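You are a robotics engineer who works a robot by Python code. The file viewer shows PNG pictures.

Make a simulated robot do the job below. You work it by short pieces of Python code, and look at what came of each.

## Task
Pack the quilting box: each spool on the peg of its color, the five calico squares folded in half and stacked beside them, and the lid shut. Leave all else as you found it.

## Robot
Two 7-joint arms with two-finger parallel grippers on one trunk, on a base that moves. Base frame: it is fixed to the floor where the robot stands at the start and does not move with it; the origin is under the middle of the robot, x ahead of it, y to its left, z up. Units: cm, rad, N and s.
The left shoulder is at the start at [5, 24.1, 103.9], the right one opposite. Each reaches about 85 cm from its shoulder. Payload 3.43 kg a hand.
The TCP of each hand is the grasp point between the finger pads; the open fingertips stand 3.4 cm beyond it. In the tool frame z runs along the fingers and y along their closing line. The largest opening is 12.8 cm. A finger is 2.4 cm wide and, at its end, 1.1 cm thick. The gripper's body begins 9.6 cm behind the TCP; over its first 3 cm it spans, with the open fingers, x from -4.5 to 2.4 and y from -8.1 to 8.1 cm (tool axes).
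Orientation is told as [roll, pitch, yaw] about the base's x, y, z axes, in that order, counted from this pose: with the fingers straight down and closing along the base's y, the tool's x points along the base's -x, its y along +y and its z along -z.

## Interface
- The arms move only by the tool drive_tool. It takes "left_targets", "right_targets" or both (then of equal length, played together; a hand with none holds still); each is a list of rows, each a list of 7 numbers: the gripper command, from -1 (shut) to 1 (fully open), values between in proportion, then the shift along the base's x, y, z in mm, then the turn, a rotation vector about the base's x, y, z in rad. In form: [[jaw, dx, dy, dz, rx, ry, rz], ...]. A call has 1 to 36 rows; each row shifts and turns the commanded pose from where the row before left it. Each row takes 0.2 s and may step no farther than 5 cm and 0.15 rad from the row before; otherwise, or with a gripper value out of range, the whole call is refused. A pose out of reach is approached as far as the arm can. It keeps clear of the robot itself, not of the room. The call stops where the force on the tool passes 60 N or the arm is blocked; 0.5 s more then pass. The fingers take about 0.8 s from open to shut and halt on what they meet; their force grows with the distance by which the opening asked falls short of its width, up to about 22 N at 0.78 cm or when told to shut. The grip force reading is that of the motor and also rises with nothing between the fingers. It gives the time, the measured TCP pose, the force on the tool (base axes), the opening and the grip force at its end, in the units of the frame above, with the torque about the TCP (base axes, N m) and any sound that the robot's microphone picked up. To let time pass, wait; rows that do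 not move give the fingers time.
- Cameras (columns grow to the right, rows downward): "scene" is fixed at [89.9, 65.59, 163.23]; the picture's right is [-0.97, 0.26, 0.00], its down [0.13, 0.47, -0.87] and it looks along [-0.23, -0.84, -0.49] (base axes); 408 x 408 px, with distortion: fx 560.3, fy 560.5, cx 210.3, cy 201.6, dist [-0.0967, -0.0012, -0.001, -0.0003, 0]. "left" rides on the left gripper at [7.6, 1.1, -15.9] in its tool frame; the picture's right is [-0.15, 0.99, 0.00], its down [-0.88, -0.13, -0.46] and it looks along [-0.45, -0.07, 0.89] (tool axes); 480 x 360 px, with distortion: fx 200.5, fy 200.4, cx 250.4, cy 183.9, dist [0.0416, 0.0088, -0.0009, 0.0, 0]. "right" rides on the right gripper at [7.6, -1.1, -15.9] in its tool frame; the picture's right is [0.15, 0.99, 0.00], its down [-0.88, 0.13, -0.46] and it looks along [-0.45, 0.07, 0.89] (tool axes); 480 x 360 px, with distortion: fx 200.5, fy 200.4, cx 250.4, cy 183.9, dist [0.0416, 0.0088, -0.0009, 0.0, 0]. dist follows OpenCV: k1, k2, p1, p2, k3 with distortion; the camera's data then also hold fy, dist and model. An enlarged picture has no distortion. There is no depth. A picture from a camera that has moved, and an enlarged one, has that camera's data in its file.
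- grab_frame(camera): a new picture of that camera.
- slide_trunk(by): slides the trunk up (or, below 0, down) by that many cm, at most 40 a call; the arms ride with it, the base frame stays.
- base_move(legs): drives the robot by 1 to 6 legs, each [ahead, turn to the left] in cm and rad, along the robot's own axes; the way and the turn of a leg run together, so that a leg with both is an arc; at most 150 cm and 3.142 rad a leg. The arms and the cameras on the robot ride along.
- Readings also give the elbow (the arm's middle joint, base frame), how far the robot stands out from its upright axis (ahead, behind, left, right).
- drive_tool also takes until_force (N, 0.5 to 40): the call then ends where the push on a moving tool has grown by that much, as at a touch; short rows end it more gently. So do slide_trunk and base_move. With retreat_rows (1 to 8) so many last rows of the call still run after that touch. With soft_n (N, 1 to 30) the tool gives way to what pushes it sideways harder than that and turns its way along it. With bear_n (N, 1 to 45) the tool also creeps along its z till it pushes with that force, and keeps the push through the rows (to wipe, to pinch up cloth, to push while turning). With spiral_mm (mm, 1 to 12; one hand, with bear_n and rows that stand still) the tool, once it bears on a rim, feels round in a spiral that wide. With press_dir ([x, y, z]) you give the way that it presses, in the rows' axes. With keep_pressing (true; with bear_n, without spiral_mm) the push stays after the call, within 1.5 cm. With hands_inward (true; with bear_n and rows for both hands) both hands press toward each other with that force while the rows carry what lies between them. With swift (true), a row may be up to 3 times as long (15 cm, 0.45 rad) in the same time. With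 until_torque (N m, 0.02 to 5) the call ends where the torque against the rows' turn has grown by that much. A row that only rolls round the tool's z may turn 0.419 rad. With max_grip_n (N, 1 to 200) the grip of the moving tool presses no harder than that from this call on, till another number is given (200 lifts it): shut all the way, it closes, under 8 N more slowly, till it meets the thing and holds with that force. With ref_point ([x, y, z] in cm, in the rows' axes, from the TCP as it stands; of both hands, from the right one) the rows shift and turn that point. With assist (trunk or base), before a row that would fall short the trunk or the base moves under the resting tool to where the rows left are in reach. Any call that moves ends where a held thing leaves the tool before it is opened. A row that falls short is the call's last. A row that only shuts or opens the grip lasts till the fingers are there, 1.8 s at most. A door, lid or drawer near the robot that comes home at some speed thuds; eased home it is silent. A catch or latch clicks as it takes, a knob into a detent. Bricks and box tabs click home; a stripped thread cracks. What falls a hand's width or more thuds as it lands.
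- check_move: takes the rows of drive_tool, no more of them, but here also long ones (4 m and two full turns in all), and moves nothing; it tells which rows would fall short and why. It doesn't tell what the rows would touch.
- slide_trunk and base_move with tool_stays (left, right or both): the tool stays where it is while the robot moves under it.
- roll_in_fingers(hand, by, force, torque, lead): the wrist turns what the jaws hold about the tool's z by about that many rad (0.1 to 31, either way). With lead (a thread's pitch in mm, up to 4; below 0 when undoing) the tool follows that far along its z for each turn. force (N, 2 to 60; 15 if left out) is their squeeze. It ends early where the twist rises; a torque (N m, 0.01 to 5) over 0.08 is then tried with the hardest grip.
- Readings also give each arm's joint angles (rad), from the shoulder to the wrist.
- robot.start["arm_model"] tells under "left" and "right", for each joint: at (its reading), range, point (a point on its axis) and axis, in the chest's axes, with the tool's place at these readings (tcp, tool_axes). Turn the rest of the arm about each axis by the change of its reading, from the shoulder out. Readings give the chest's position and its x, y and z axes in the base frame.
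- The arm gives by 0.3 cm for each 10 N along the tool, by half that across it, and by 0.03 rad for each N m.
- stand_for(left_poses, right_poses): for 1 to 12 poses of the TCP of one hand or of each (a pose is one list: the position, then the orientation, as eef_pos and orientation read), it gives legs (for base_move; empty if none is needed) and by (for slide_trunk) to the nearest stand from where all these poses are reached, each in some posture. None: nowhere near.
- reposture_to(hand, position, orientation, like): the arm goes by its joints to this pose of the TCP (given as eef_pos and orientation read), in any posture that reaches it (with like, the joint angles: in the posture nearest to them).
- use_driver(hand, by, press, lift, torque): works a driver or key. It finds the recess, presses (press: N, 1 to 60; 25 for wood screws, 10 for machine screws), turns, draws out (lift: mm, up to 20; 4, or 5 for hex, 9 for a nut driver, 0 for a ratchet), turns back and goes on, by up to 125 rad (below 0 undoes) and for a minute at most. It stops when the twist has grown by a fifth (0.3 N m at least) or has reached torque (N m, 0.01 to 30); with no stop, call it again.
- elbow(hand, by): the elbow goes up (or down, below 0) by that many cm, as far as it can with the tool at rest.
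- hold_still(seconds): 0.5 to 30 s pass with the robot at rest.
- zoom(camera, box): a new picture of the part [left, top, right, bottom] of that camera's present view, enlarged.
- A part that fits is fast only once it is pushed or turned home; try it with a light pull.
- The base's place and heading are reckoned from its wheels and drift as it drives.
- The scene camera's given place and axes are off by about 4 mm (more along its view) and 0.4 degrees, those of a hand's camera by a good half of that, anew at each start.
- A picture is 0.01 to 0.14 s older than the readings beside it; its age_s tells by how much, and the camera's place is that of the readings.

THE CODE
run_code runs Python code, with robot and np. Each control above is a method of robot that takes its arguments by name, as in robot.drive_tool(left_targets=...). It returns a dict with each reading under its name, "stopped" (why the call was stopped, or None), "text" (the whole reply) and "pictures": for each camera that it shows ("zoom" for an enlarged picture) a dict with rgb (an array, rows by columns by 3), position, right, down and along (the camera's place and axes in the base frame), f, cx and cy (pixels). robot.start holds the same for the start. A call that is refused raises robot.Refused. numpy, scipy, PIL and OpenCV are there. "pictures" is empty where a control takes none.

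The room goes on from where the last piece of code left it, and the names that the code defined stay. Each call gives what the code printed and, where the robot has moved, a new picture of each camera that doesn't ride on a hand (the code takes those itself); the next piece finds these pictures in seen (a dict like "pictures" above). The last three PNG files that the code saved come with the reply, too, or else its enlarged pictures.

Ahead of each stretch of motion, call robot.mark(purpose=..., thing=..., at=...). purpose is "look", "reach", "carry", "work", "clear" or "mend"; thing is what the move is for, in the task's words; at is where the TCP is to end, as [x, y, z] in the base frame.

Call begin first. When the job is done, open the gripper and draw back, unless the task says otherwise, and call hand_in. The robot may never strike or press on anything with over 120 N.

Request:
begin()

```text
The code runs in /workdir/runs/start0.
t: 0.0
left_eef_pos: [43.41, -7.36, 107.39]
left_orientation: [0.0, 0.0, 0.0]
left_contact_force: [0.0, 0.0, 0.0]
left_moment: [0.0, 0.0, 0.0]
left_opening: 12.81
left_grip_force: 0.0
left_joint angles: [2.377, -0.18, -1.946, 0.908, -0.648, 1.714, -2.145]
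left_elbow: [26.4, 16.7, 125.2]
right_eef_pos: [28.98, -33.14, 99.74]
right_orientation: [0.0, 0.0, 0.0]
right_contact_force: [0.0, 0.0, 0.0]
right_moment: [0.0, 0.0, 0.0]
right_opening: 12.81
right_grip_force: 0.1
right_joint angles: [-0.016, 1.96, 0.562, 2.164, -0.935, 1.758, -2.37]
right_elbow: [6.9, -52.4, 116.6]
trunk travel left (down, up): [-21.0, 19.1]
robot x, y, heading: [-0.18, 0.06, -0.001]
stands out: [48.0, 28.0, 30.0, 60.0]
chest position: [0.0, -0.0, 103.9]
chest axes: [[1.0, 0.0, 0.0], [0.0, 1.0, 0.0], [0.0, 0.0, 1.0]]
at 0 s; pictures: scene
```

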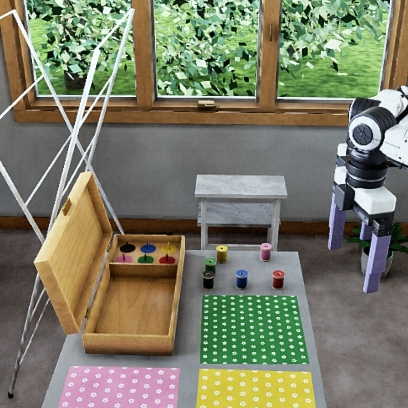

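```python
import json
from PIL import Image
print(robot.start.keys())
print(robot.start['arm_model'])
for c in ['left','right']:
    r=robot.grab_frame(camera=c)
    p=r['pictures'][c]
    print({k:v for k,v in p.items() if k!='rgb'})
    Image.fromarray(p['rgb']).resize((960,720),Image.LANCZOS).save(f'{c}.png')
r=robot.grab_frame(camera='scene'); p=r['pictures']['scene']
print({k:v for k,v in p.items() if k!='rgb'})
r=robot.zoom(camera='scene',box=[20,160,330,408])
p=r['pictures']['zoom']; print(p['rgb'].shape,{k:v for k,v in p.items() if k!='rgb'})
Image.fromarray(p['rgb']).save('z.png')
```

```text
dict_keys(['stopped', 'text', 't', 'left_eef_pos', 'left_orientation', 'left_contact_force', 'left_moment', 'left_opening', 'left_grip_force', 'left_joint angles', 'left_elbow', 'right_eef_pos', 'right_orientation', 'right_contact_force', 'right_moment', 'right_opening', 'right_grip_force', 'right_joint angles', 'right_elbow', 'trunk travel left (down, up)', 'robot x, y, heading', 'stands out', 'chest position', 'chest axes', 'pictures', 'arm_model'])
{'left': {'at': [2.37661, -0.17977, -1.94622, 0.90809, -0.64752, 1.71356, -2.14449], 'range': [[-1.15192, 2.96706], [-0.40143, 2.56563], [-2.56563, 2.56563], [0.03491, 2.51327], [-2.86234, 2.86234], [-2.00713, 2.00713], [-3.00197, 3.00197]], 'point': [[5.0, 17.67, 0.0], [5.0, 24.11, 0.0], [11.34, 22.45, 6.6], [26.42, 16.74, 21.25], [32.46, 9.6, 24.2], [43.42, -7.37, 27.09], [43.42, -7.36, 21.59]], 'axis': [[0.0, -1.0, 0.0], [-0.7214, 0.0, 0.6925], [-0.6814, 0.1789, -0.7098], [0.7166, 0.3607, -0.597], [-0.5368, 0.8317, -0.1418], [0.8402, 0.5423, 0.0002], [0.0001, -0.0005, 1.0]], 'slides': [False, False, False, False, False, False, False], 'tcp': [43.41, -7.36, 3.49], 'tool_axes': [[-1.0, 0.0005, 0.0001], [0.0005, 1.0, 0.0005],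 [-0.0001, 0.0005, -1.0]]}, 'right': {'at': [-0.01536, 1.96035, 0.56165, 2.16473, -0.93567, 1.7572, -2.37016], 'range': [[-1.15192, 2.96706], [-0.40143, 2.56563], [-2.56563, 2.56563], [0.03491, 2.51327], [-2.86234, 2.86234], [-2.00713, 2.00713], [-3.00197, 3.00197]], 'point': [[5.0, -17.68, 0.0], [5.0, -24.12, 0.0], [5.05, -32.72, 3.53], [6.89, -52.39, 12.73], [14.62, -47.12, 15.67], [28.99, -33.14, 19.45], [28.99, -33.14, 13.95]], 'axis': [[0.0, -1.0, 0.0], [-0.9999, 0.0, 0.0154], [0.0059, -0.9251, 0.3798], [-0.5204, 0.3215, 0.7911], [0.7044, 0.6853, 0.1849], [-0.6973, 0.7168, -0.0001], [-0.0002, -0.0003, -1.0]], 'slides': [False, False, False, False, False, False, False], 'tcp': [28.98, -33.14, -4.15], 'tool_axes': [[-1.0, -0.0002, 0.0002], [-0.0002, 1.0, -0.0003], [-0.0002, -0.0003, -1.0]]}}
{'position': array([ 35.87,  -6.2 , 123.35]), 'right': array([0.1469, 0.9892, 0.001 ]), 'down': array([ 0.8805, -0.1313,  0.4555]), 'along': array([ 0.4507, -0.0659, -0.8902]), 'f': 200.5, 'cx': 250.4, 'cy': 183.9, 'fy': 200.4, 'dist': array([ 0.0416,  0.0088, -0.0009,  0.    ,  0.    ]), 'model': 'radial', 'age_s': 0.033}
{'position': array([ 21.24, -34.18, 115.68]), 'right': array([-0.1466,  0.9892, -0.    ]), 'down': array([0.8806, 0.1304, 0.4555]), 'along': array([ 0.4506,  0.0667, -0.8903]), 'f': 200.5, 'cx': 250.4, 'cy': 183.9, 'fy': 200.4, 'dist': array([ 0.0416,  0.0088, -0.0009,  0.    ,  0.    ]), 'model': 'radial', 'age_s': 0.051}
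{'position': array([ 89.9 ,  65.59, 163.23]), 'right': array([-0.9654,  0.2606,  0.    ]), 'down': array([ 0.1265,  0.4685, -0.8744]), 'along': array([-0.2279, -0.8442, -0.4852]), 'f': 560.3, 'cx': 210.3, 'cy': 201.6, 'fy': 560.5, 'dist': array([-0.0967, -0.0012, -0.001 , -0.0003,  0.    ]), 'model': 'radial', 'age_s': 0.046}
(408, 408, 3) {'position': array([ 89.9 ,  65.59, 163.23]), 'right': array([-0.9654,  0.2606,  0.    ]), 'down': array([ 0.1265,  0.4685, -0.8744]), 'along': array([-0.2279, -0.8442, -0.4852]), 'f': 720.1, 'cx': 251.0, 'cy': 129.2, 'age_s': 0.046}
at 0 s; pictures: left.png, right.png, z.png
```

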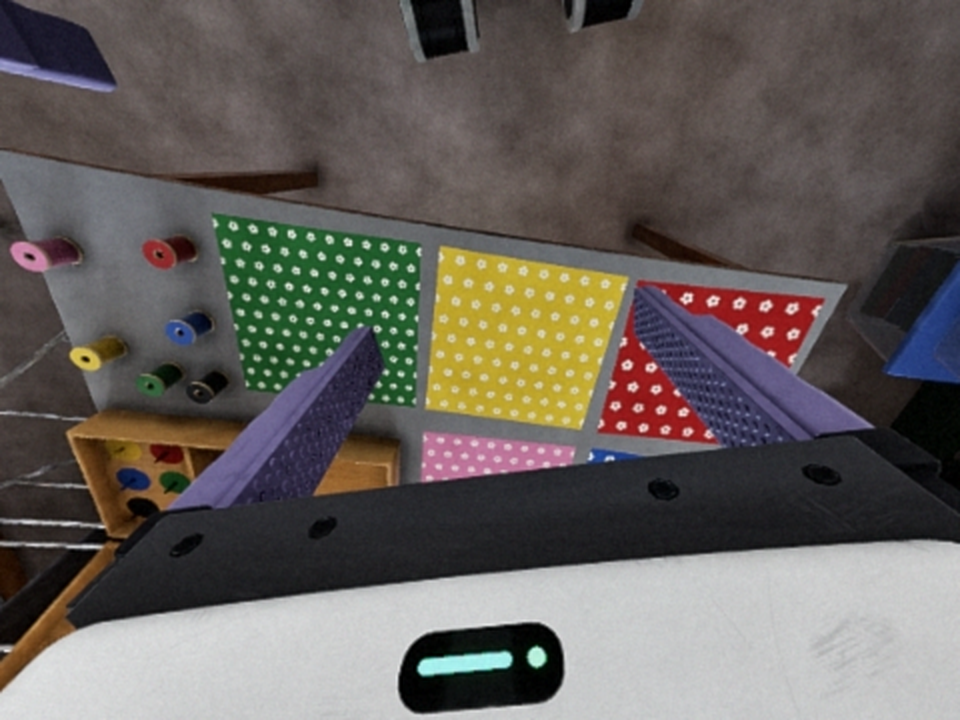

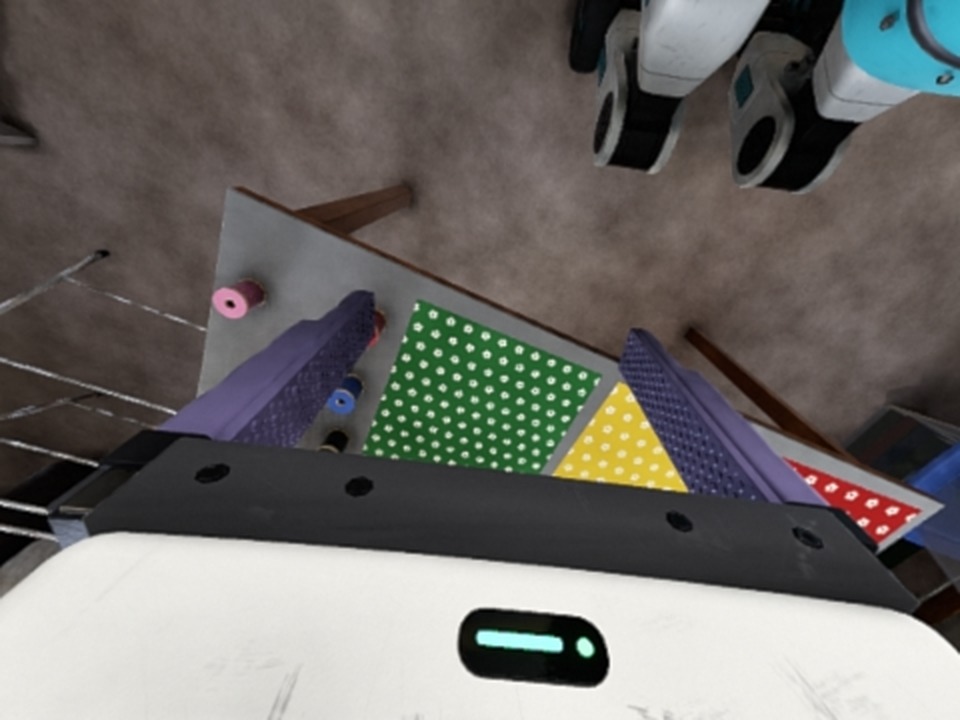

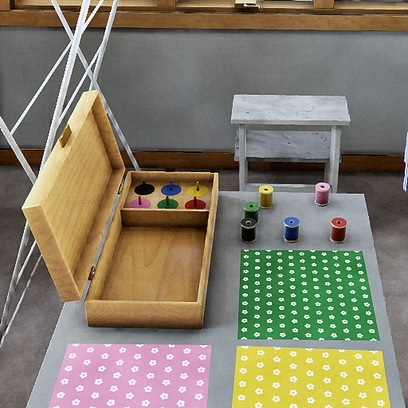

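```python
import cv2
from PIL import ImageDraw
from scipy.spatial.transform import Rotation as Rot
np.set_printoptions(precision=3,suppress=True,linewidth=160)
def ray(p,u,v):
    x=(u-p['cx'])/p['f']; y=(v-p['cy'])/p.get('fy',p['f'])
    if 'dist' in p and p['dist'] is not None:
        K=np.array([[p['f'],0,p['cx']],[0,p.get('fy',p['f']),p['cy']],[0,0,1]])
        x,y=cv2.undistortPointsIter(np.array([[[u,v]]],float),K,np.array(p['dist']),None,None,(3,100,1e-9))[0,0]
    d=x*np.array(p['right'])+y*np.array(p['down'])+np.array(p['along'])
    return np.array(p['position'],float),d/np.linalg.norm(d)
def onz(p,u,v,z):
    o,d=ray(p,u,v); return o+d*(z-o[2])/d[2]
def proj(p,P):
    P=np.atleast_2d(np.array(P,float))-np.array(p['position'])
    M=np.array([p['right'],p['down'],p['along']]); Q=P@np.linalg.inv(M)
    x=Q[:,0]/Q[:,2];y=Q[:,1]/Q[:,2]
    if 'dist' in p and p['dist'] is not None:
        k1,k2,p1,p2,k3=p['dist']; r2=x*x+y*y; k=1+k1*r2+k2*r2**2+k3*r2**3
        x,y=x*k+2*p1*x*y+p2*(r2+2*x*x), y*k+p1*(r2+2*y*y)+2*p2*x*y
    return np.c_[x*p['f']+p['cx'],y*p.get('fy',p['f'])+p['cy']]
def tri(obs):
    A=np.zeros((3,3));b=np.zeros(3);rs=[]
    for p,u,v in obs:
        o,d=ray(p,u,v);M=np.eye(3)-np.outer(d,d);A+=M;b+=M@o;rs.append((o,M))
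    X=np.linalg.solve(A,b)
    return X,np.array([np.linalg.norm(M@(X-o)) for o,M in rs])
def Z(cam,box,name=None,s=2,grid=True):
    p=robot.zoom(camera=cam,box=[int(b) for b in box])['pictures']['zoom']
    if name: show(p,name,s,grid)
    return p
def show(p,name,s=2,grid=True,pts=None):
    im=Image.fromarray(p['rgb']); w,h=im.size
    im=im.resize((w*s,h*s),Image.BICUBIC); d=ImageDraw.Draw(im)
    if grid:
        for x in range(0,w,50):
            d.line([((x+.5)*s,0),((x+.5)*s,8)],fill=(255,255,0)); d.text((x*s+3,8),str(x),fill=(255,255,0))
        for y in range(0,h,50):
            d.line([(0,(y+.5)*s),(8,(y+.5)*s)],fill=(255,255,0)); d.text((10,y*s),str(y),fill=(255,255,0))
    if pts is not None:
        for u,v in proj(p,pts):
            u=(u+.5)*s;v=(v+.5)*s
            d.line([(u-4,v),(u+4,v)],fill=(0,255,255));d.line([(u,v-4),(u,v+4)],fill=(0,255,255))
    im.save(name+'.png')
def G(cam): return robot.grab_frame(camera=cam)['pictures'][cam]
S0=G('scene');L0=G('left');R0=G('right')
zs1=Z('scene',[190,230,300,340],'a')
zs2=Z('scene',[90,215,195,320],'b')
zl1=Z('left',[0,100,160,280],'c')
print(zl1['rgb'].shape)
```

```text
(358, 480, 3)
at 0 s; pictures: a.png, b.png, c.png
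```

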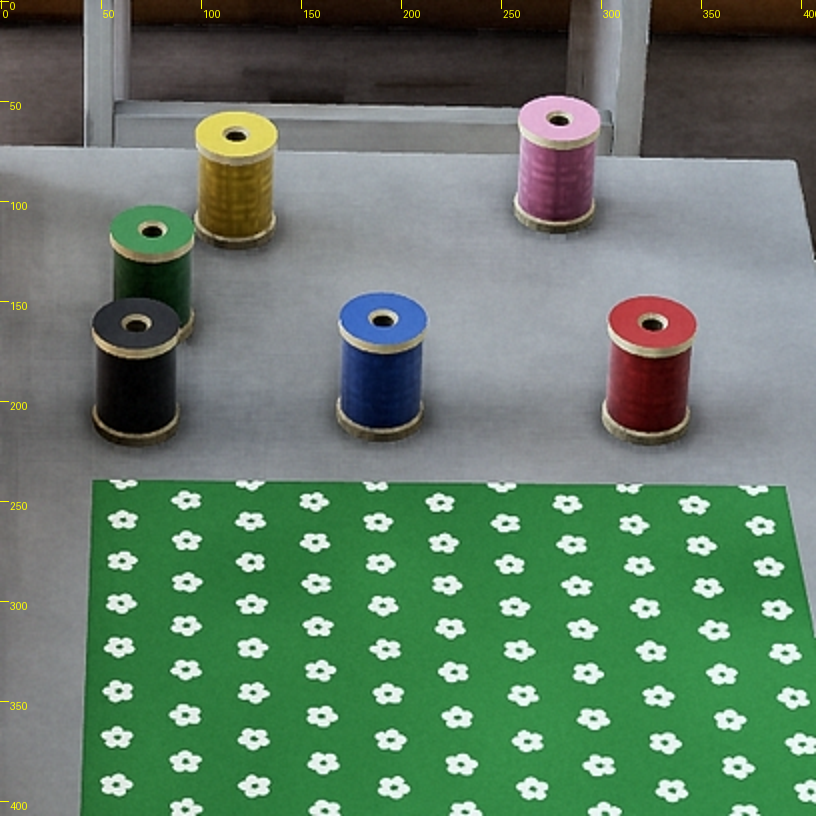

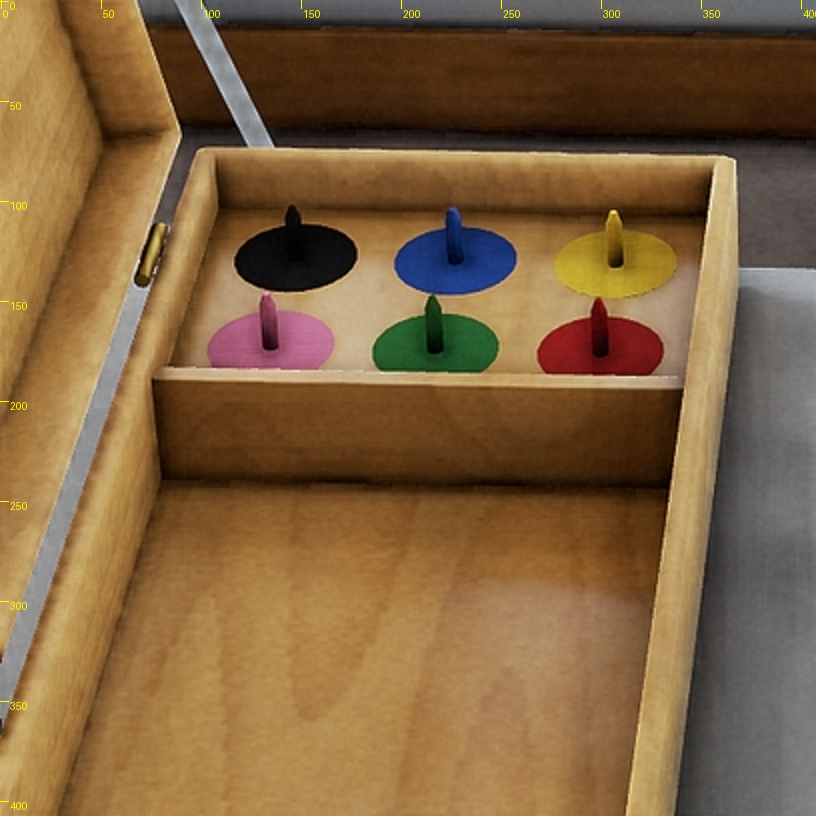

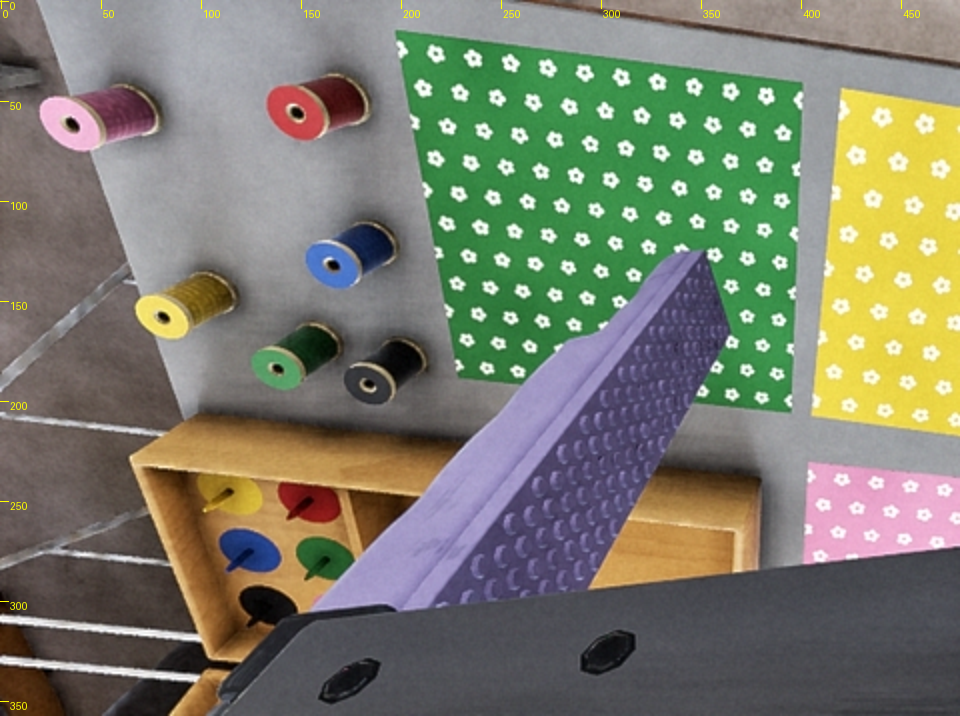

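```python
def D(p,x,y,s=2): return (p,x/s-.5,y/s-.5)
sp={'pink':((559,119),(72,124)),'red':((652,323),(296,112)),'blue':((382,319),(332,264)),'yellow':((236,134),(163,317)),'green':((152,230),(277,368)),'black':((136,323),(368,384))}
SP={}
for k,(a,b) in sp.items():
    X,e=tri([D(zs1,*a),D(zl1,*b)]);SP[k]=X;print(k,X,e)
print('green c1',tri([D(zs1,786,486),D(zl1,396,30)]))
print('green c2',tri([D(zs1,93,480),D(zl1,458,377)]))
pg={'yellow':((614,210),(204,511)),'red':((598,297),(287,518)),'blue':((453,207),(226,571)),'green':((432,294),(304,578)),'black':((292,205),(247,626))}
for k,(a,b) in pg.items():
    X,e=tri([D(zs2,*a),D(zl1,*b)]);print('peg',k,X,e)
pg={'yellow':((616,263),(230,493)),'red':((601,352),(308,501)),'blue':((455,260),(249,551)),'green':((435,349),(325,558)),'black':((296,257),(268,605))}
for k,(a,b) in pg.items():
    X,e=tri([D(zs2,*a),D(zl1,*b)]);print('pegbase',k,X,e)
print('box corner',tri([D(zs2,736,158),D(zl1,130,458)]))
print('box corner back',tri([D(zs2,198,149),D(zl1,209,659)]))
zs3=Z('scene',[20,160,220,370],'a')
zs4=Z('scene',[170,270,330,408],'b')
zl2=Z('left',[200,105,430,255],'c')
```

```text
pink [ 38.842 -61.84   72.95 ] [0.174 0.174]
red [ 40.213 -48.04   72.931] [0.07 0.07]
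blue [ 49.816 -50.611  73.153] [0.089 0.089]
yellow [ 51.668 -63.608  73.354] [0.188 0.188]
green [ 56.556 -58.126  73.332] [0.145 0.145]
black [ 58.701 -52.375  73.441] [0.101 0.101]
green c1 (array([ 36.762, -42.736,  68.674]), array([0.01, 0.01]))
green c2 (array([ 61.147, -49.308,  69.054]), array([0.096, 0.096]))
peg yellow [ 66.324 -67.844  75.252] [0.216 0.216]
peg red [ 67.998 -62.373  75.129] [0.12 0.12]
peg blue [ 72.082 -69.592  75.227] [0.183 0.183]
peg green [ 73.76  -64.15   75.134] [0.136 0.136]
peg black [ 77.862 -71.295  75.188] [0.149 0.149]
pegbase yellow [ 66.38  -67.67   73.041] [0.251 0.251]
pegbase red [ 68.041 -62.248  72.95 ] [0.247 0.247]
pegbase blue [ 72.14  -69.651  72.865] [0.219 0.219]
pegbase green [ 73.806 -64.115  72.799] [0.181 0.181]
pegbase black [ 77.883 -71.351  72.858] [0.178 0.178]
box corner (array([ 61.1  , -70.364,  75.188]), array([0.264, 0.264]))
box corner back (array([ 80.798, -76.261,  75.223]), array([0.246, 0.246]))
at 0 s; pictures: a.png, b.png, c.png
```

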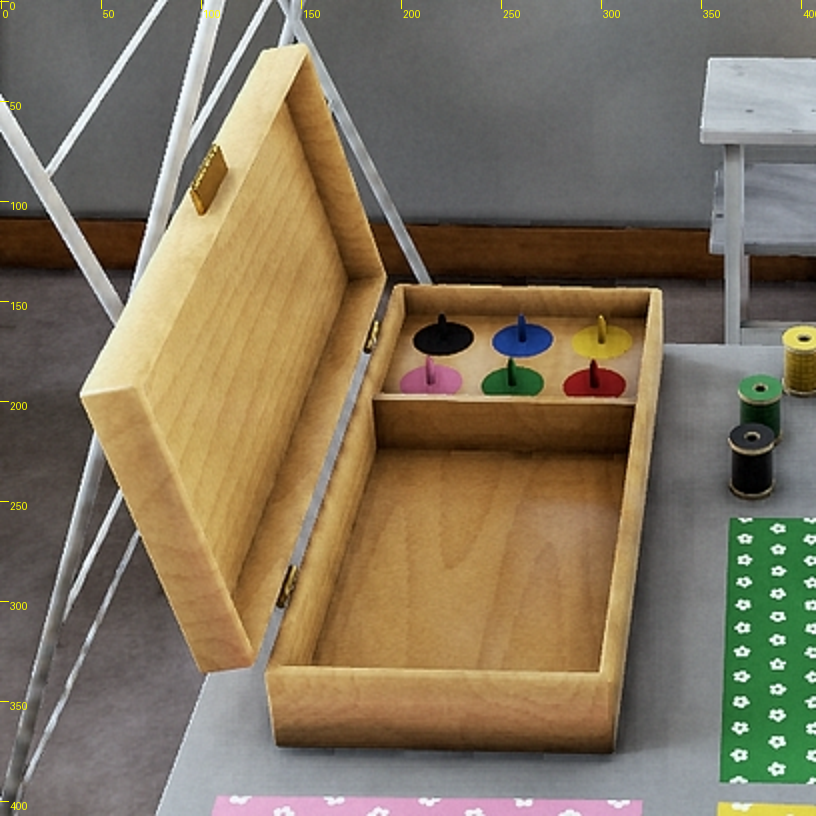

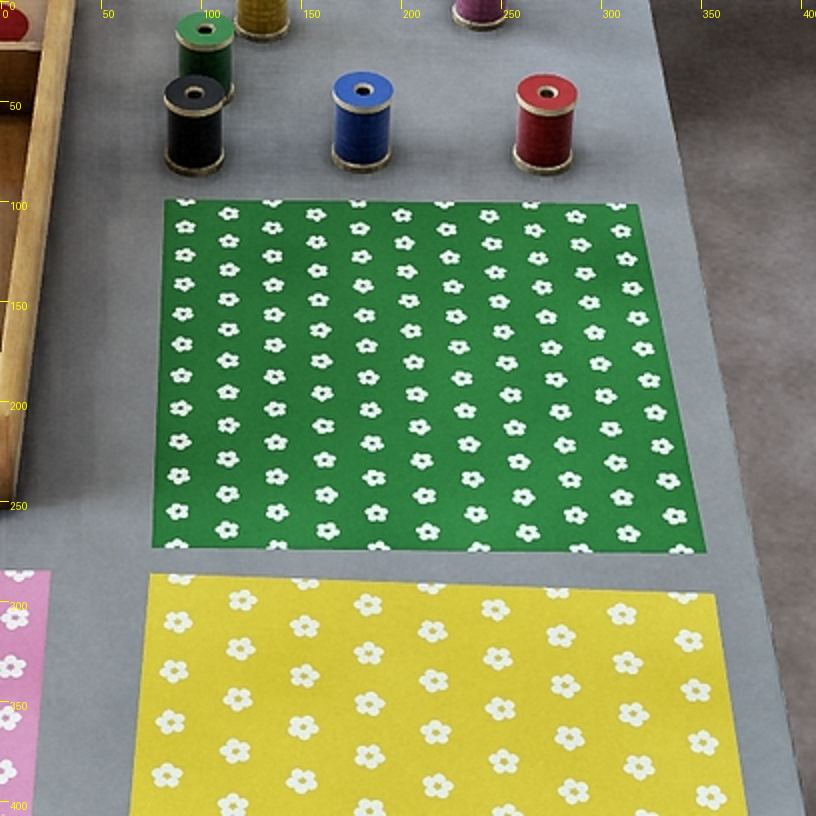

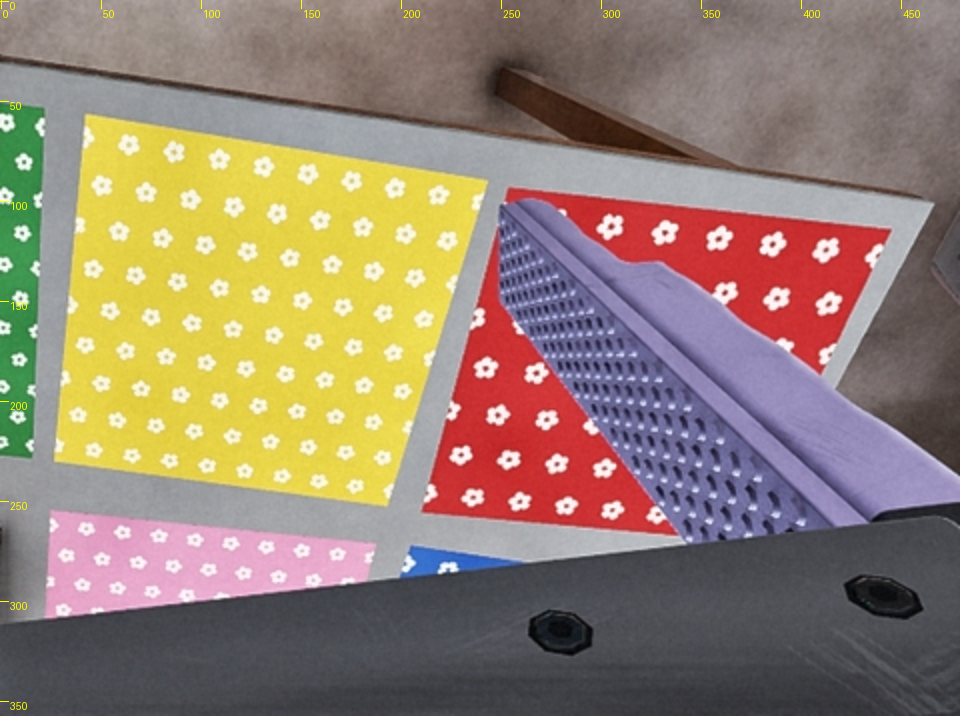

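```python
zr1=Z('right',[100,85,320,250],'a')
zs5=Z('scene',[30,290,200,408],'b')
zl3=Z('left',[110,110,300,250],'c')
```

```text
at 0 s; pictures: a.png, b.png, c.png
```

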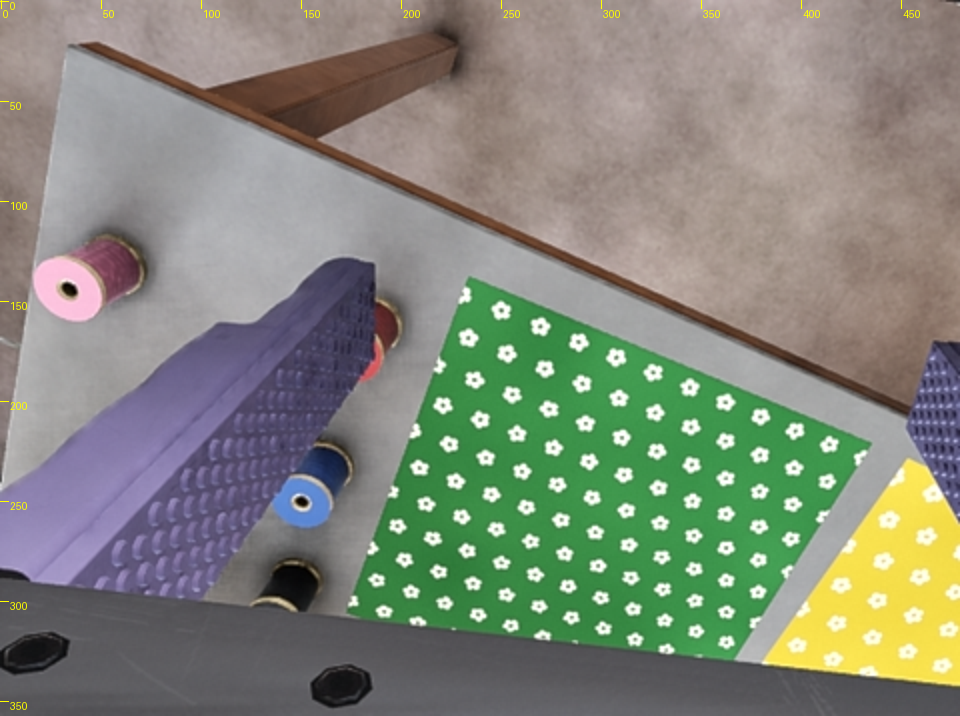

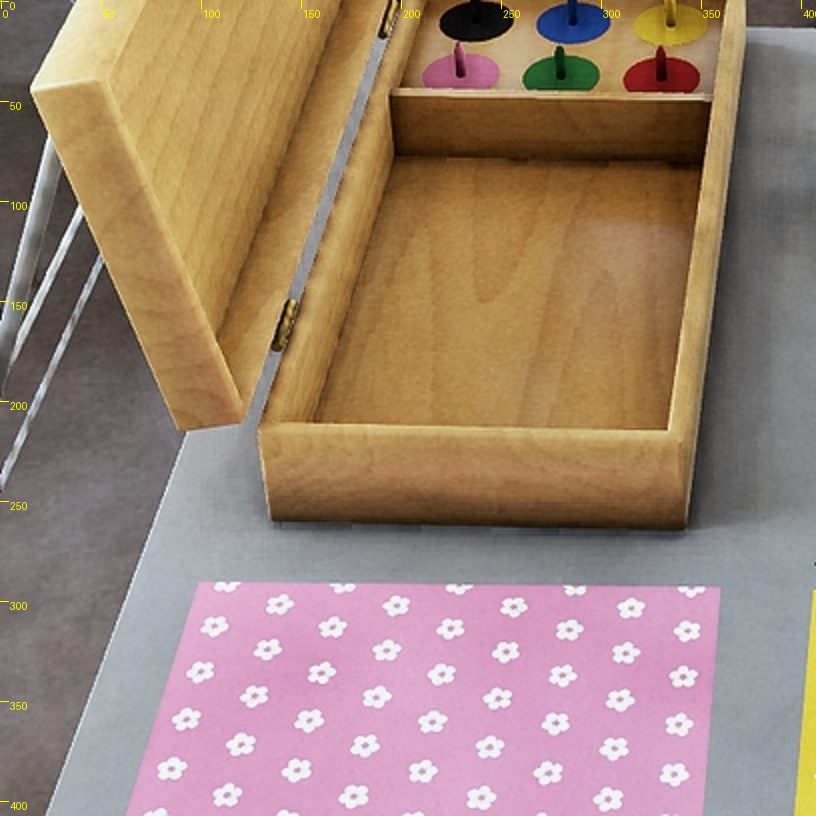

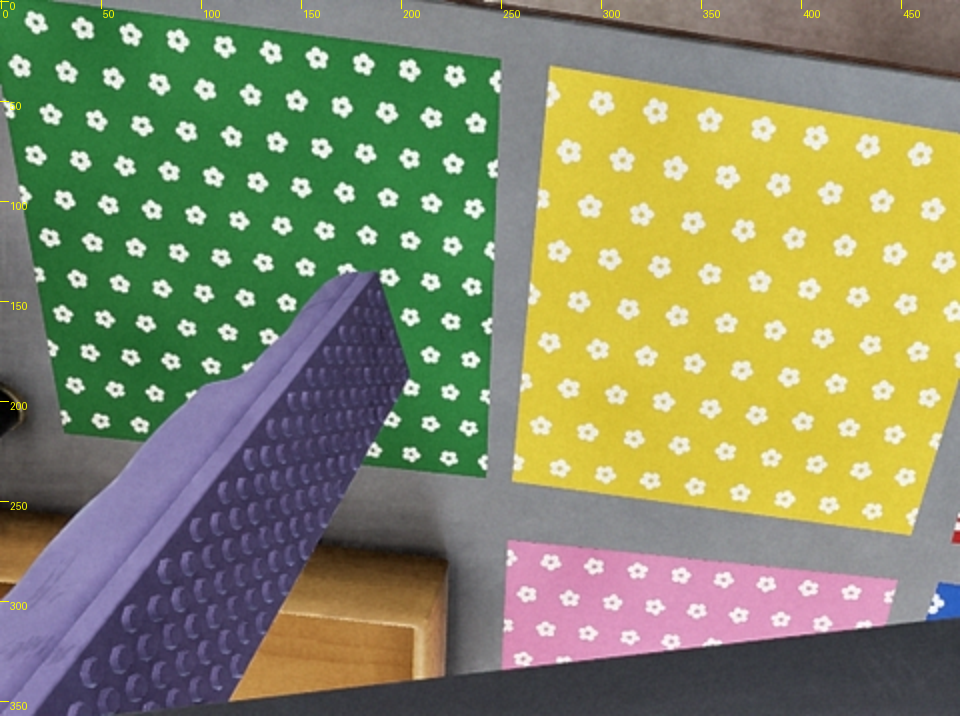

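```python
from scipy.optimize import least_squares
CORR={'scene':np.zeros(6),'left':np.zeros(6),'right':np.zeros(6)}
def fix(p,cam,c=None):
    c=CORR[cam] if c is None else c
    M=np.array([p['right'],p['down'],p['along']],float).T
    U,_,Vt=np.linalg.svd(M);M=U@Vt
    q=dict(p);q['position']=np.array(p['position'])+M@c[:3]
    M2=M@Rot.from_rotvec(c[3:]).as_matrix()
    q['right'],q['down'],q['along']=M2.T
    return q
OBS=[]  # name, cam, pic, u,v
def ob(name,cam,p,x,y,s=2): OBS.append((name,cam,{k:v for k,v in p.items() if k!='rgb'},x/s-.5,y/s-.5))
for k,(a,b) in sp.items(): ob('sp_'+k,'scene',zs1,*a);ob('sp_'+k,'left',zl1,*b)
ob('sp_pink','right',zr1,69,289);ob('sp_blue','right',zr1,302,501)
for k,(a,b) in pg.items(): ob('pb_'+k,'scene',zs2,*a);ob('pb_'+k,'left',zl1,*b)
ob('t_g1','scene',zs1,786,486);ob('t_g1','left',zl1,396,30);ob('t_g1','right',zr1,469,277)
ob('t_g2','scene',zs1,93,480);ob('t_g2','left',zl1,458,377)
ob('t_g3','scene',zs4,152,547);ob('t_g3','left',zl3,486,477)
ob('t_g4','scene',zs4,707,552);ob('t_g4','left',zl3,501,59);ob('t_g4','right',zr1,871,443)
ob('t_y1','scene',zs4,714,594);ob('t_y1','left',zl3,550,66);ob('t_y1','right',zr1,906,459)
ob('t_y2','scene',zs4,150,574);ob('t_y2','left',zl3,512,481)
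ob('t_p1','scene',zs5,720,588);ob('t_p1','left',zl3,508,540)
ob('t_c1','scene',zs1,796,160);ob('t_c1','right',zr1,68,45)
ob('b_1','scene',zs2,736,158);ob('b_1','left',zl1,130,458)
ob('b_2','scene',zs2,198,149);ob('b_2','left',zl1,209,659)
ob('b_in4','scene',zs5,668,430);ob('b_in4','left',zl3,413,627)
PTS={}
def BA(extra=None,verbose=True):
    names=sorted({o[0] for o in OBS}); groups=sorted({n.split('_')[0] for n in names})
    x0=[np.concatenate([CORR[c] for c in ['scene','left','right']])]
    init={}
    for n in names:
        oo=[(fix(o[2],o[1]),o[3],o[4]) for o in OBS if o[0]==n]
        init[n]=tri(oo)[0] if len(oo)>1 else onz(*oo[0],69)
    x0.append(np.concatenate([init[n] for n in names]))
    x0.append([np.mean([init[n][2] for n in names if n.split('_')[0]==g]) for g in groups])
    x0=np.concatenate(x0)
    def un(x):
        C={c:x[6*i:6*i+6] for i,c in enumerate(['scene','left','right'])}
        P={n:x[18+3*i:21+3*i] for i,n in enumerate(names)}
        H=dict(zip(groups,x[18+3*len(names):]));return C,P,H
    def res(x):
        C,P,H=un(x);r=[]
        for n,c,p,u,v in OBS: r+=list((proj(fix(p,c,C[c]),P[n])[0]-[u,v])/0.6)
        for n in names:
            g=n.split('_')[0]
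            r.append((P[n][2]-H[g])/(0.03 if g!='x' else 1000))
        r+=list(C['scene']/[.3,.3,.6,.005,.005,.005])
        for c in ['left','right']: r+=list(C[c]/[.17,.17,.25,.003,.003,.003])
        if extra: r+=extra(C,P,H)
        return np.array(r)
    s=least_squares(res,x0,loss='soft_l1',f_scale=2)
    C,P,H=un(s.x);CORR.update(C);PTS.update(P)
    if verbose:
        print(C,H,np.sqrt(np.mean(s.fun[:2*len(OBS)]**2))*.6)
    return C,P,H
C,P,H=BA()
for n in P: print(n,P[n])
```

```text
{'scene': array([ 0.168,  0.198, -0.329,  0.005,  0.001, -0.002]), 'left': array([-0.064,  0.003,  0.122, -0.001,  0.001,  0.001]), 'right': array([-0.   ,  0.058, -0.158, -0.002, -0.   ,  0.002])} {'b': np.float64(75.86022442286753), 'pb': np.float64(73.59073832250418), 'sp': np.float64(74.2911719818334), 't': np.float64(70.02738638734787)} 0.24976225483448558
b_1 [ 60.78  -69.653  75.867]
b_2 [ 80.395 -75.598  75.856]
b_in4 [ 73.71  -29.293  75.857]
pb_black [ 77.486 -70.645  73.587]
pb_blue [ 71.762 -68.934  73.589]
pb_green [ 73.422 -63.374  73.584]
pb_red [ 67.663 -61.639  73.593]
pb_yellow [ 66.008 -67.14   73.601]
sp_black [ 58.41  -51.674  74.293]
sp_blue [ 49.643 -49.602  74.289]
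sp_green [ 56.295 -57.242  74.289]
sp_pink [ 38.866 -60.431  74.292]
sp_red [ 40.217 -46.88   74.287]
sp_yellow [ 51.45  -62.66   74.297]
t_c1 [ 28.132 -61.266  70.02 ]
t_g1 [ 36.815 -41.732  70.033]
t_g2 [ 60.841 -48.561  70.021]
t_g3 [ 67.63  -24.514  70.029]
t_g4 [ 43.594 -17.729  70.032]
t_p1 [ 72.401 -24.263  70.028]
t_y1 [ 44.314 -15.365  70.027]
t_y2 [ 68.122 -22.98   70.028]
at 0 s; pictures: none, as the robot has not moved
```

```python
def oz(cam,p,x,y,z,s=2): return onz(fix(p,cam),x/s-.5,y/s-.5,z)
a=oz('left',zl2,934,203,70.0);b=PTS['t_c1'];print('table',a,b,np.degrees(np.arctan2(-(a-b)[0],(a-b)[1])),np.linalg.norm(a-b))
TH=np.radians(-16.86);Rt=Rot.from_euler('z',TH).as_matrix()
T=lambda P:Rt.T@np.array(P)
for n in PTS: print(n,T(PTS[n]))
print('tablecorner',T(a))
print('table back',T(oz('scene',zs5,186,432,70)),T(oz('scene',zs5,48,812,70)))
for n,xy in {'y1':(85,114),'y4':(488,181),'y3':(387,506),'y2':(54,461),'r1':(509,187),'r4':(892,230),'r2':(422,512),'p1':(51,510),'p4':(376,543),'b1':(411,545),'b1b':(524,562)}.items(): print(n,T(oz('left',zl2,*xy,70.03)))
print('p2',T(oz('scene',zs5,199,582,70.03)))
for n,xy in {'outFL':(686,431),'outBL':(258,428),'inBL':(276,422),'inFL':(668,430),'divF':(709,100),'divB':(392,96)}.items(): print(n,T(oz('scene',zs5,*xy,75.86)))
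for n,xy in {'botFL':(687,529),'botBL':(272,521)}.items(): print(n,T(oz('scene',zs5,*xy,70)))
for z in [70.5,70.8,71]:
  print(z,[T(oz('scene',zs5,*xy,z)) for xy in [(396,156),(701,162),(315,422)]])
for n,xy in {'inBR':(215,153),'inFR':(714,159),'divB':(155,378),'divF':(683,388),'divB2':(160,367),'divF2':(684,377)}.items(): print(n,T(oz('scene',zs2,*xy,75.86)))
print('pink peg',T(oz('scene',zs2,270,346,73.59)))
pgt={'yellow':((614,210),(204,511)),'red':((598,297),(287,518)),'blue':((453,207),(226,571)),'green':((432,294),(304,578)),'black':((292,205),(247,626))}
for k,(a,b) in pgt.items(): print(k,T(tri([D(fix(zs2,'scene'),*a),D(fix(zl1,'left'),*b)])[0]))
# lid points on plane v=const
def onv(cam,p,x,y,v):
    o,d=ray(fix(p,cam),x/2-.5,y/2-.5);o=T(o);d=T(d);return o+d*(v-o[1])/d[1]
vL=T(oz('scene',zs5,258,428,75.86))[1];vR=T(PTS['b_1'])[1];print(vL,vR)
for xy in [(255,663),(203,672),(135,386),(80,394)]: print('lidL',onv('scene',zs3,*xy,vL))
for xy in [(386,276),(304,44),(268,48)]: print('lidR',onv('scene',zs3,*xy,vR))
zs6=Z('scene',[45,185,95,235],'a')
zs7=Z('scene',[195,238,235,295],'b')
zs8=Z('scene',[110,228,185,275],'c')
```

```text
table [57.561 36.446 70.   ] [ 28.132 -61.266  70.02 ] -16.761384641499603 102.04776064338438
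b_1 [ 78.369 -49.03   75.867]
b_2 [ 98.865 -49.031  75.856]
b_in4 [79.038 -6.655 75.857]
pb_black [ 94.645 -45.135  73.587]
pb_blue [ 88.671 -45.158  73.589]
pb_green [ 88.647 -39.355  73.584]
pb_red [ 82.632 -39.365  73.593]
pb_yellow [ 82.644 -45.109  73.601]
sp_black [ 70.887 -32.511  74.293]
sp_blue [ 61.896 -33.071  74.289]
sp_green [ 70.477 -38.454  74.289]
sp_pink [ 54.723 -46.561  74.292]
sp_red [ 52.085 -33.201  74.287]
sp_yellow [ 67.412 -45.044  74.297]
t_c1 [ 44.692 -50.473  70.02 ]
t_g1 [ 47.336 -29.261  70.033]
t_g2 [ 72.31  -28.827  70.021]
t_g3 [71.833 -3.845 70.029]
t_g4 [46.862 -4.323 70.032]
t_p1 [76.326 -2.221 70.028]
t_y1 [46.866 -1.852 70.027]
t_y2 [71.859 -2.234 70.028]
tablecorner [44.516 51.575 70.   ]
table back [104.603 -12.123  70.   ] [104.458  11.728  70.   ]
y1 [46.846 -1.886 70.03 ]
y4 [47.252 23.265 70.03 ]
y3 [72.255 22.841 70.03 ]
y2 [71.855 -2.232 70.03 ]
r1 [47.426 24.674 70.03 ]
r4 [46.55  49.802 70.03 ]
r2 [72.413 25.594 70.03 ]
p1 [76.277 -2.19  70.03 ]
p4 [75.778 22.82  70.03 ]
b1 [75.576 25.544 70.03 ]
b1b [75.922 34.713 70.03 ]
p2 [101.3    -1.806  70.03 ]
outFL [78.171 -6.603 75.86 ]
outBL [98.83  -6.142 75.86 ]
inBL [98.058 -6.587 75.86 ]
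inFL [79.045 -6.644 75.86 ]
divF [ 79.324 -34.057  75.86 ]
divB [ 97.576 -33.849  75.86 ]
botFL [78.256 -6.088 70.   ]
botBL [98.741 -5.971 70.   ]
70.5 [array([ 98.076, -35.334,  70.5  ]), array([ 80.044, -35.34 ,  70.5  ]), array([ 97.973, -12.531,  70.5  ])]
70.8 [array([ 97.975, -34.931,  70.8  ]), array([ 80.001, -34.937,  70.8  ]), array([ 97.872, -12.202,  70.8  ])]
71 [array([ 97.908, -34.662,  71.   ]), array([ 79.973, -34.668,  71.   ]), array([ 97.805, -11.982,  71.   ])]
inBR [ 98.17  -48.742  75.86 ]
inFR [ 79.181 -48.951  75.86 ]
divB [ 97.662 -33.977  75.86 ]
divF [ 79.141 -33.988  75.86 ]
divB2 [ 97.613 -34.647  75.86 ]
divF2 [ 79.16  -34.651  75.86 ]
pink peg [ 94.669 -39.313  73.59 ]
yellow [ 82.61  -45.084  75.982]
red [ 82.632 -39.438  75.836]
blue [ 88.62  -45.17   75.889]
green [ 88.657 -39.542  75.773]
black [ 94.643 -45.192  75.793]
-6.141590372223265 -49.030385310857845
lidL [99.393 -6.142 76.452]
lidL [102.585  -6.142  75.659]
lidL [103.779  -6.142  96.164]
lidL [106.905  -6.142  95.561]
lidR [ 99.516 -49.03   76.694]
lidR [103.848 -49.03   96.308]
lidR [106.505 -49.03   95.943]
at 0 s; pictures: a.png, b.png, c.png
```

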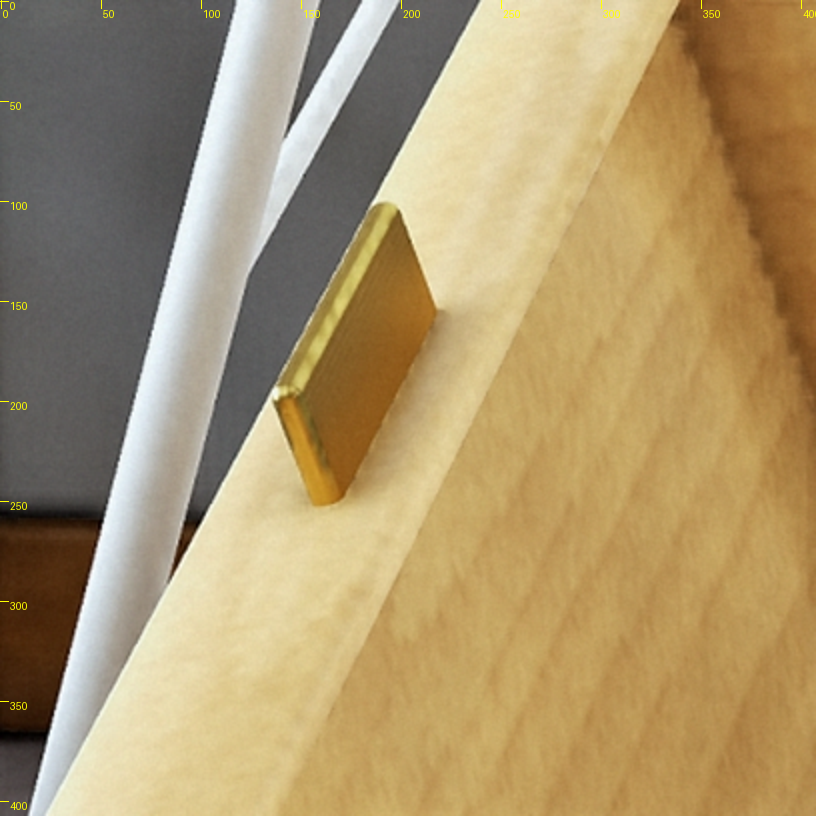

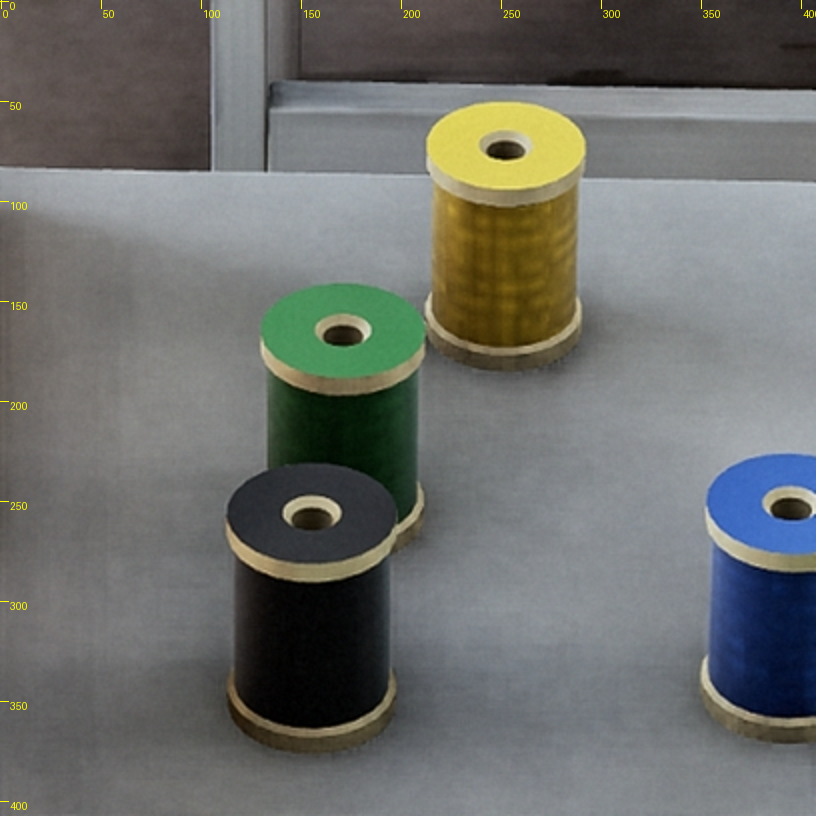

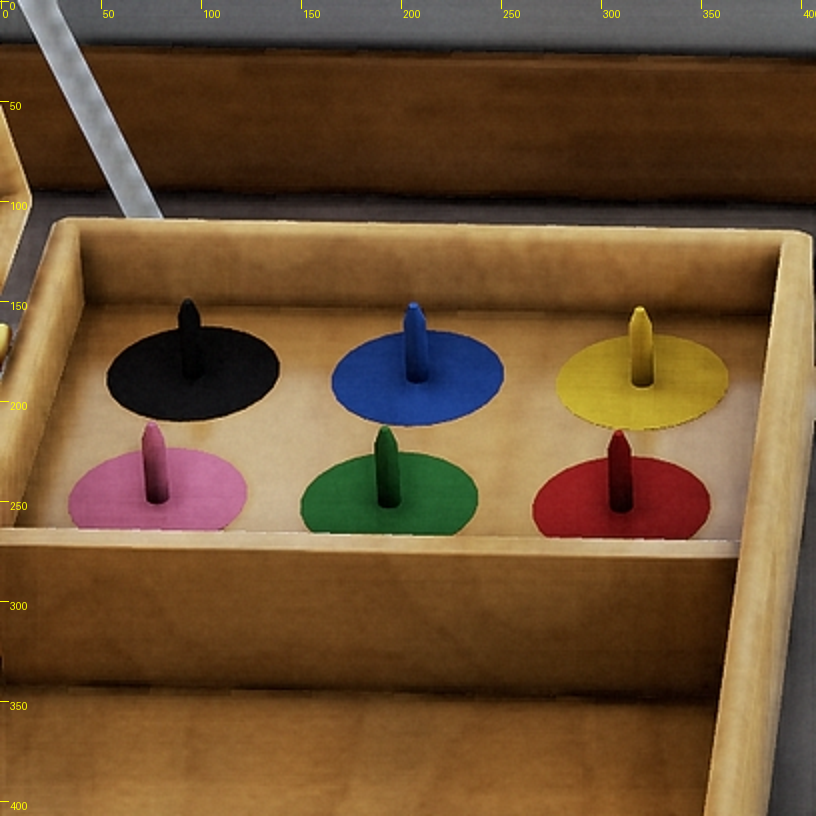

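```python
zr2=Z('right',[260,0,480,165],'a')
zl4=Z('left',[170,0,350,135],'b')
zs9=Z('scene',[300,70,408,310],'c')
B=lambda P:Rt@np.array(P,float)
def pose(P,pitch=0,yaw=0): return list(B(P))+[0,pitch,yaw+TH]
for P,pi in [([94.65,-45,79],0),([94.65,-45,79],-.5),([94.65,-45,79],-.8)]:
    r=robot.stand_for(right_poses=[pose(P,pi)]);print(r['text'])
```

```text
legs: [[0.0, -1.107], [33.54, 0.0], [0.0, 1.63]]
by: 0.0
legs: [[0.0, -0.588], [27.04, 0.0], [0.0, 0.588]]
by: 0.0
legs: [[0.0, -0.321], [23.72, 0.0], [0.0, 0.321]]
by: 0.0
at 0 s; pictures: scene, a.png, b.png, c.png
```

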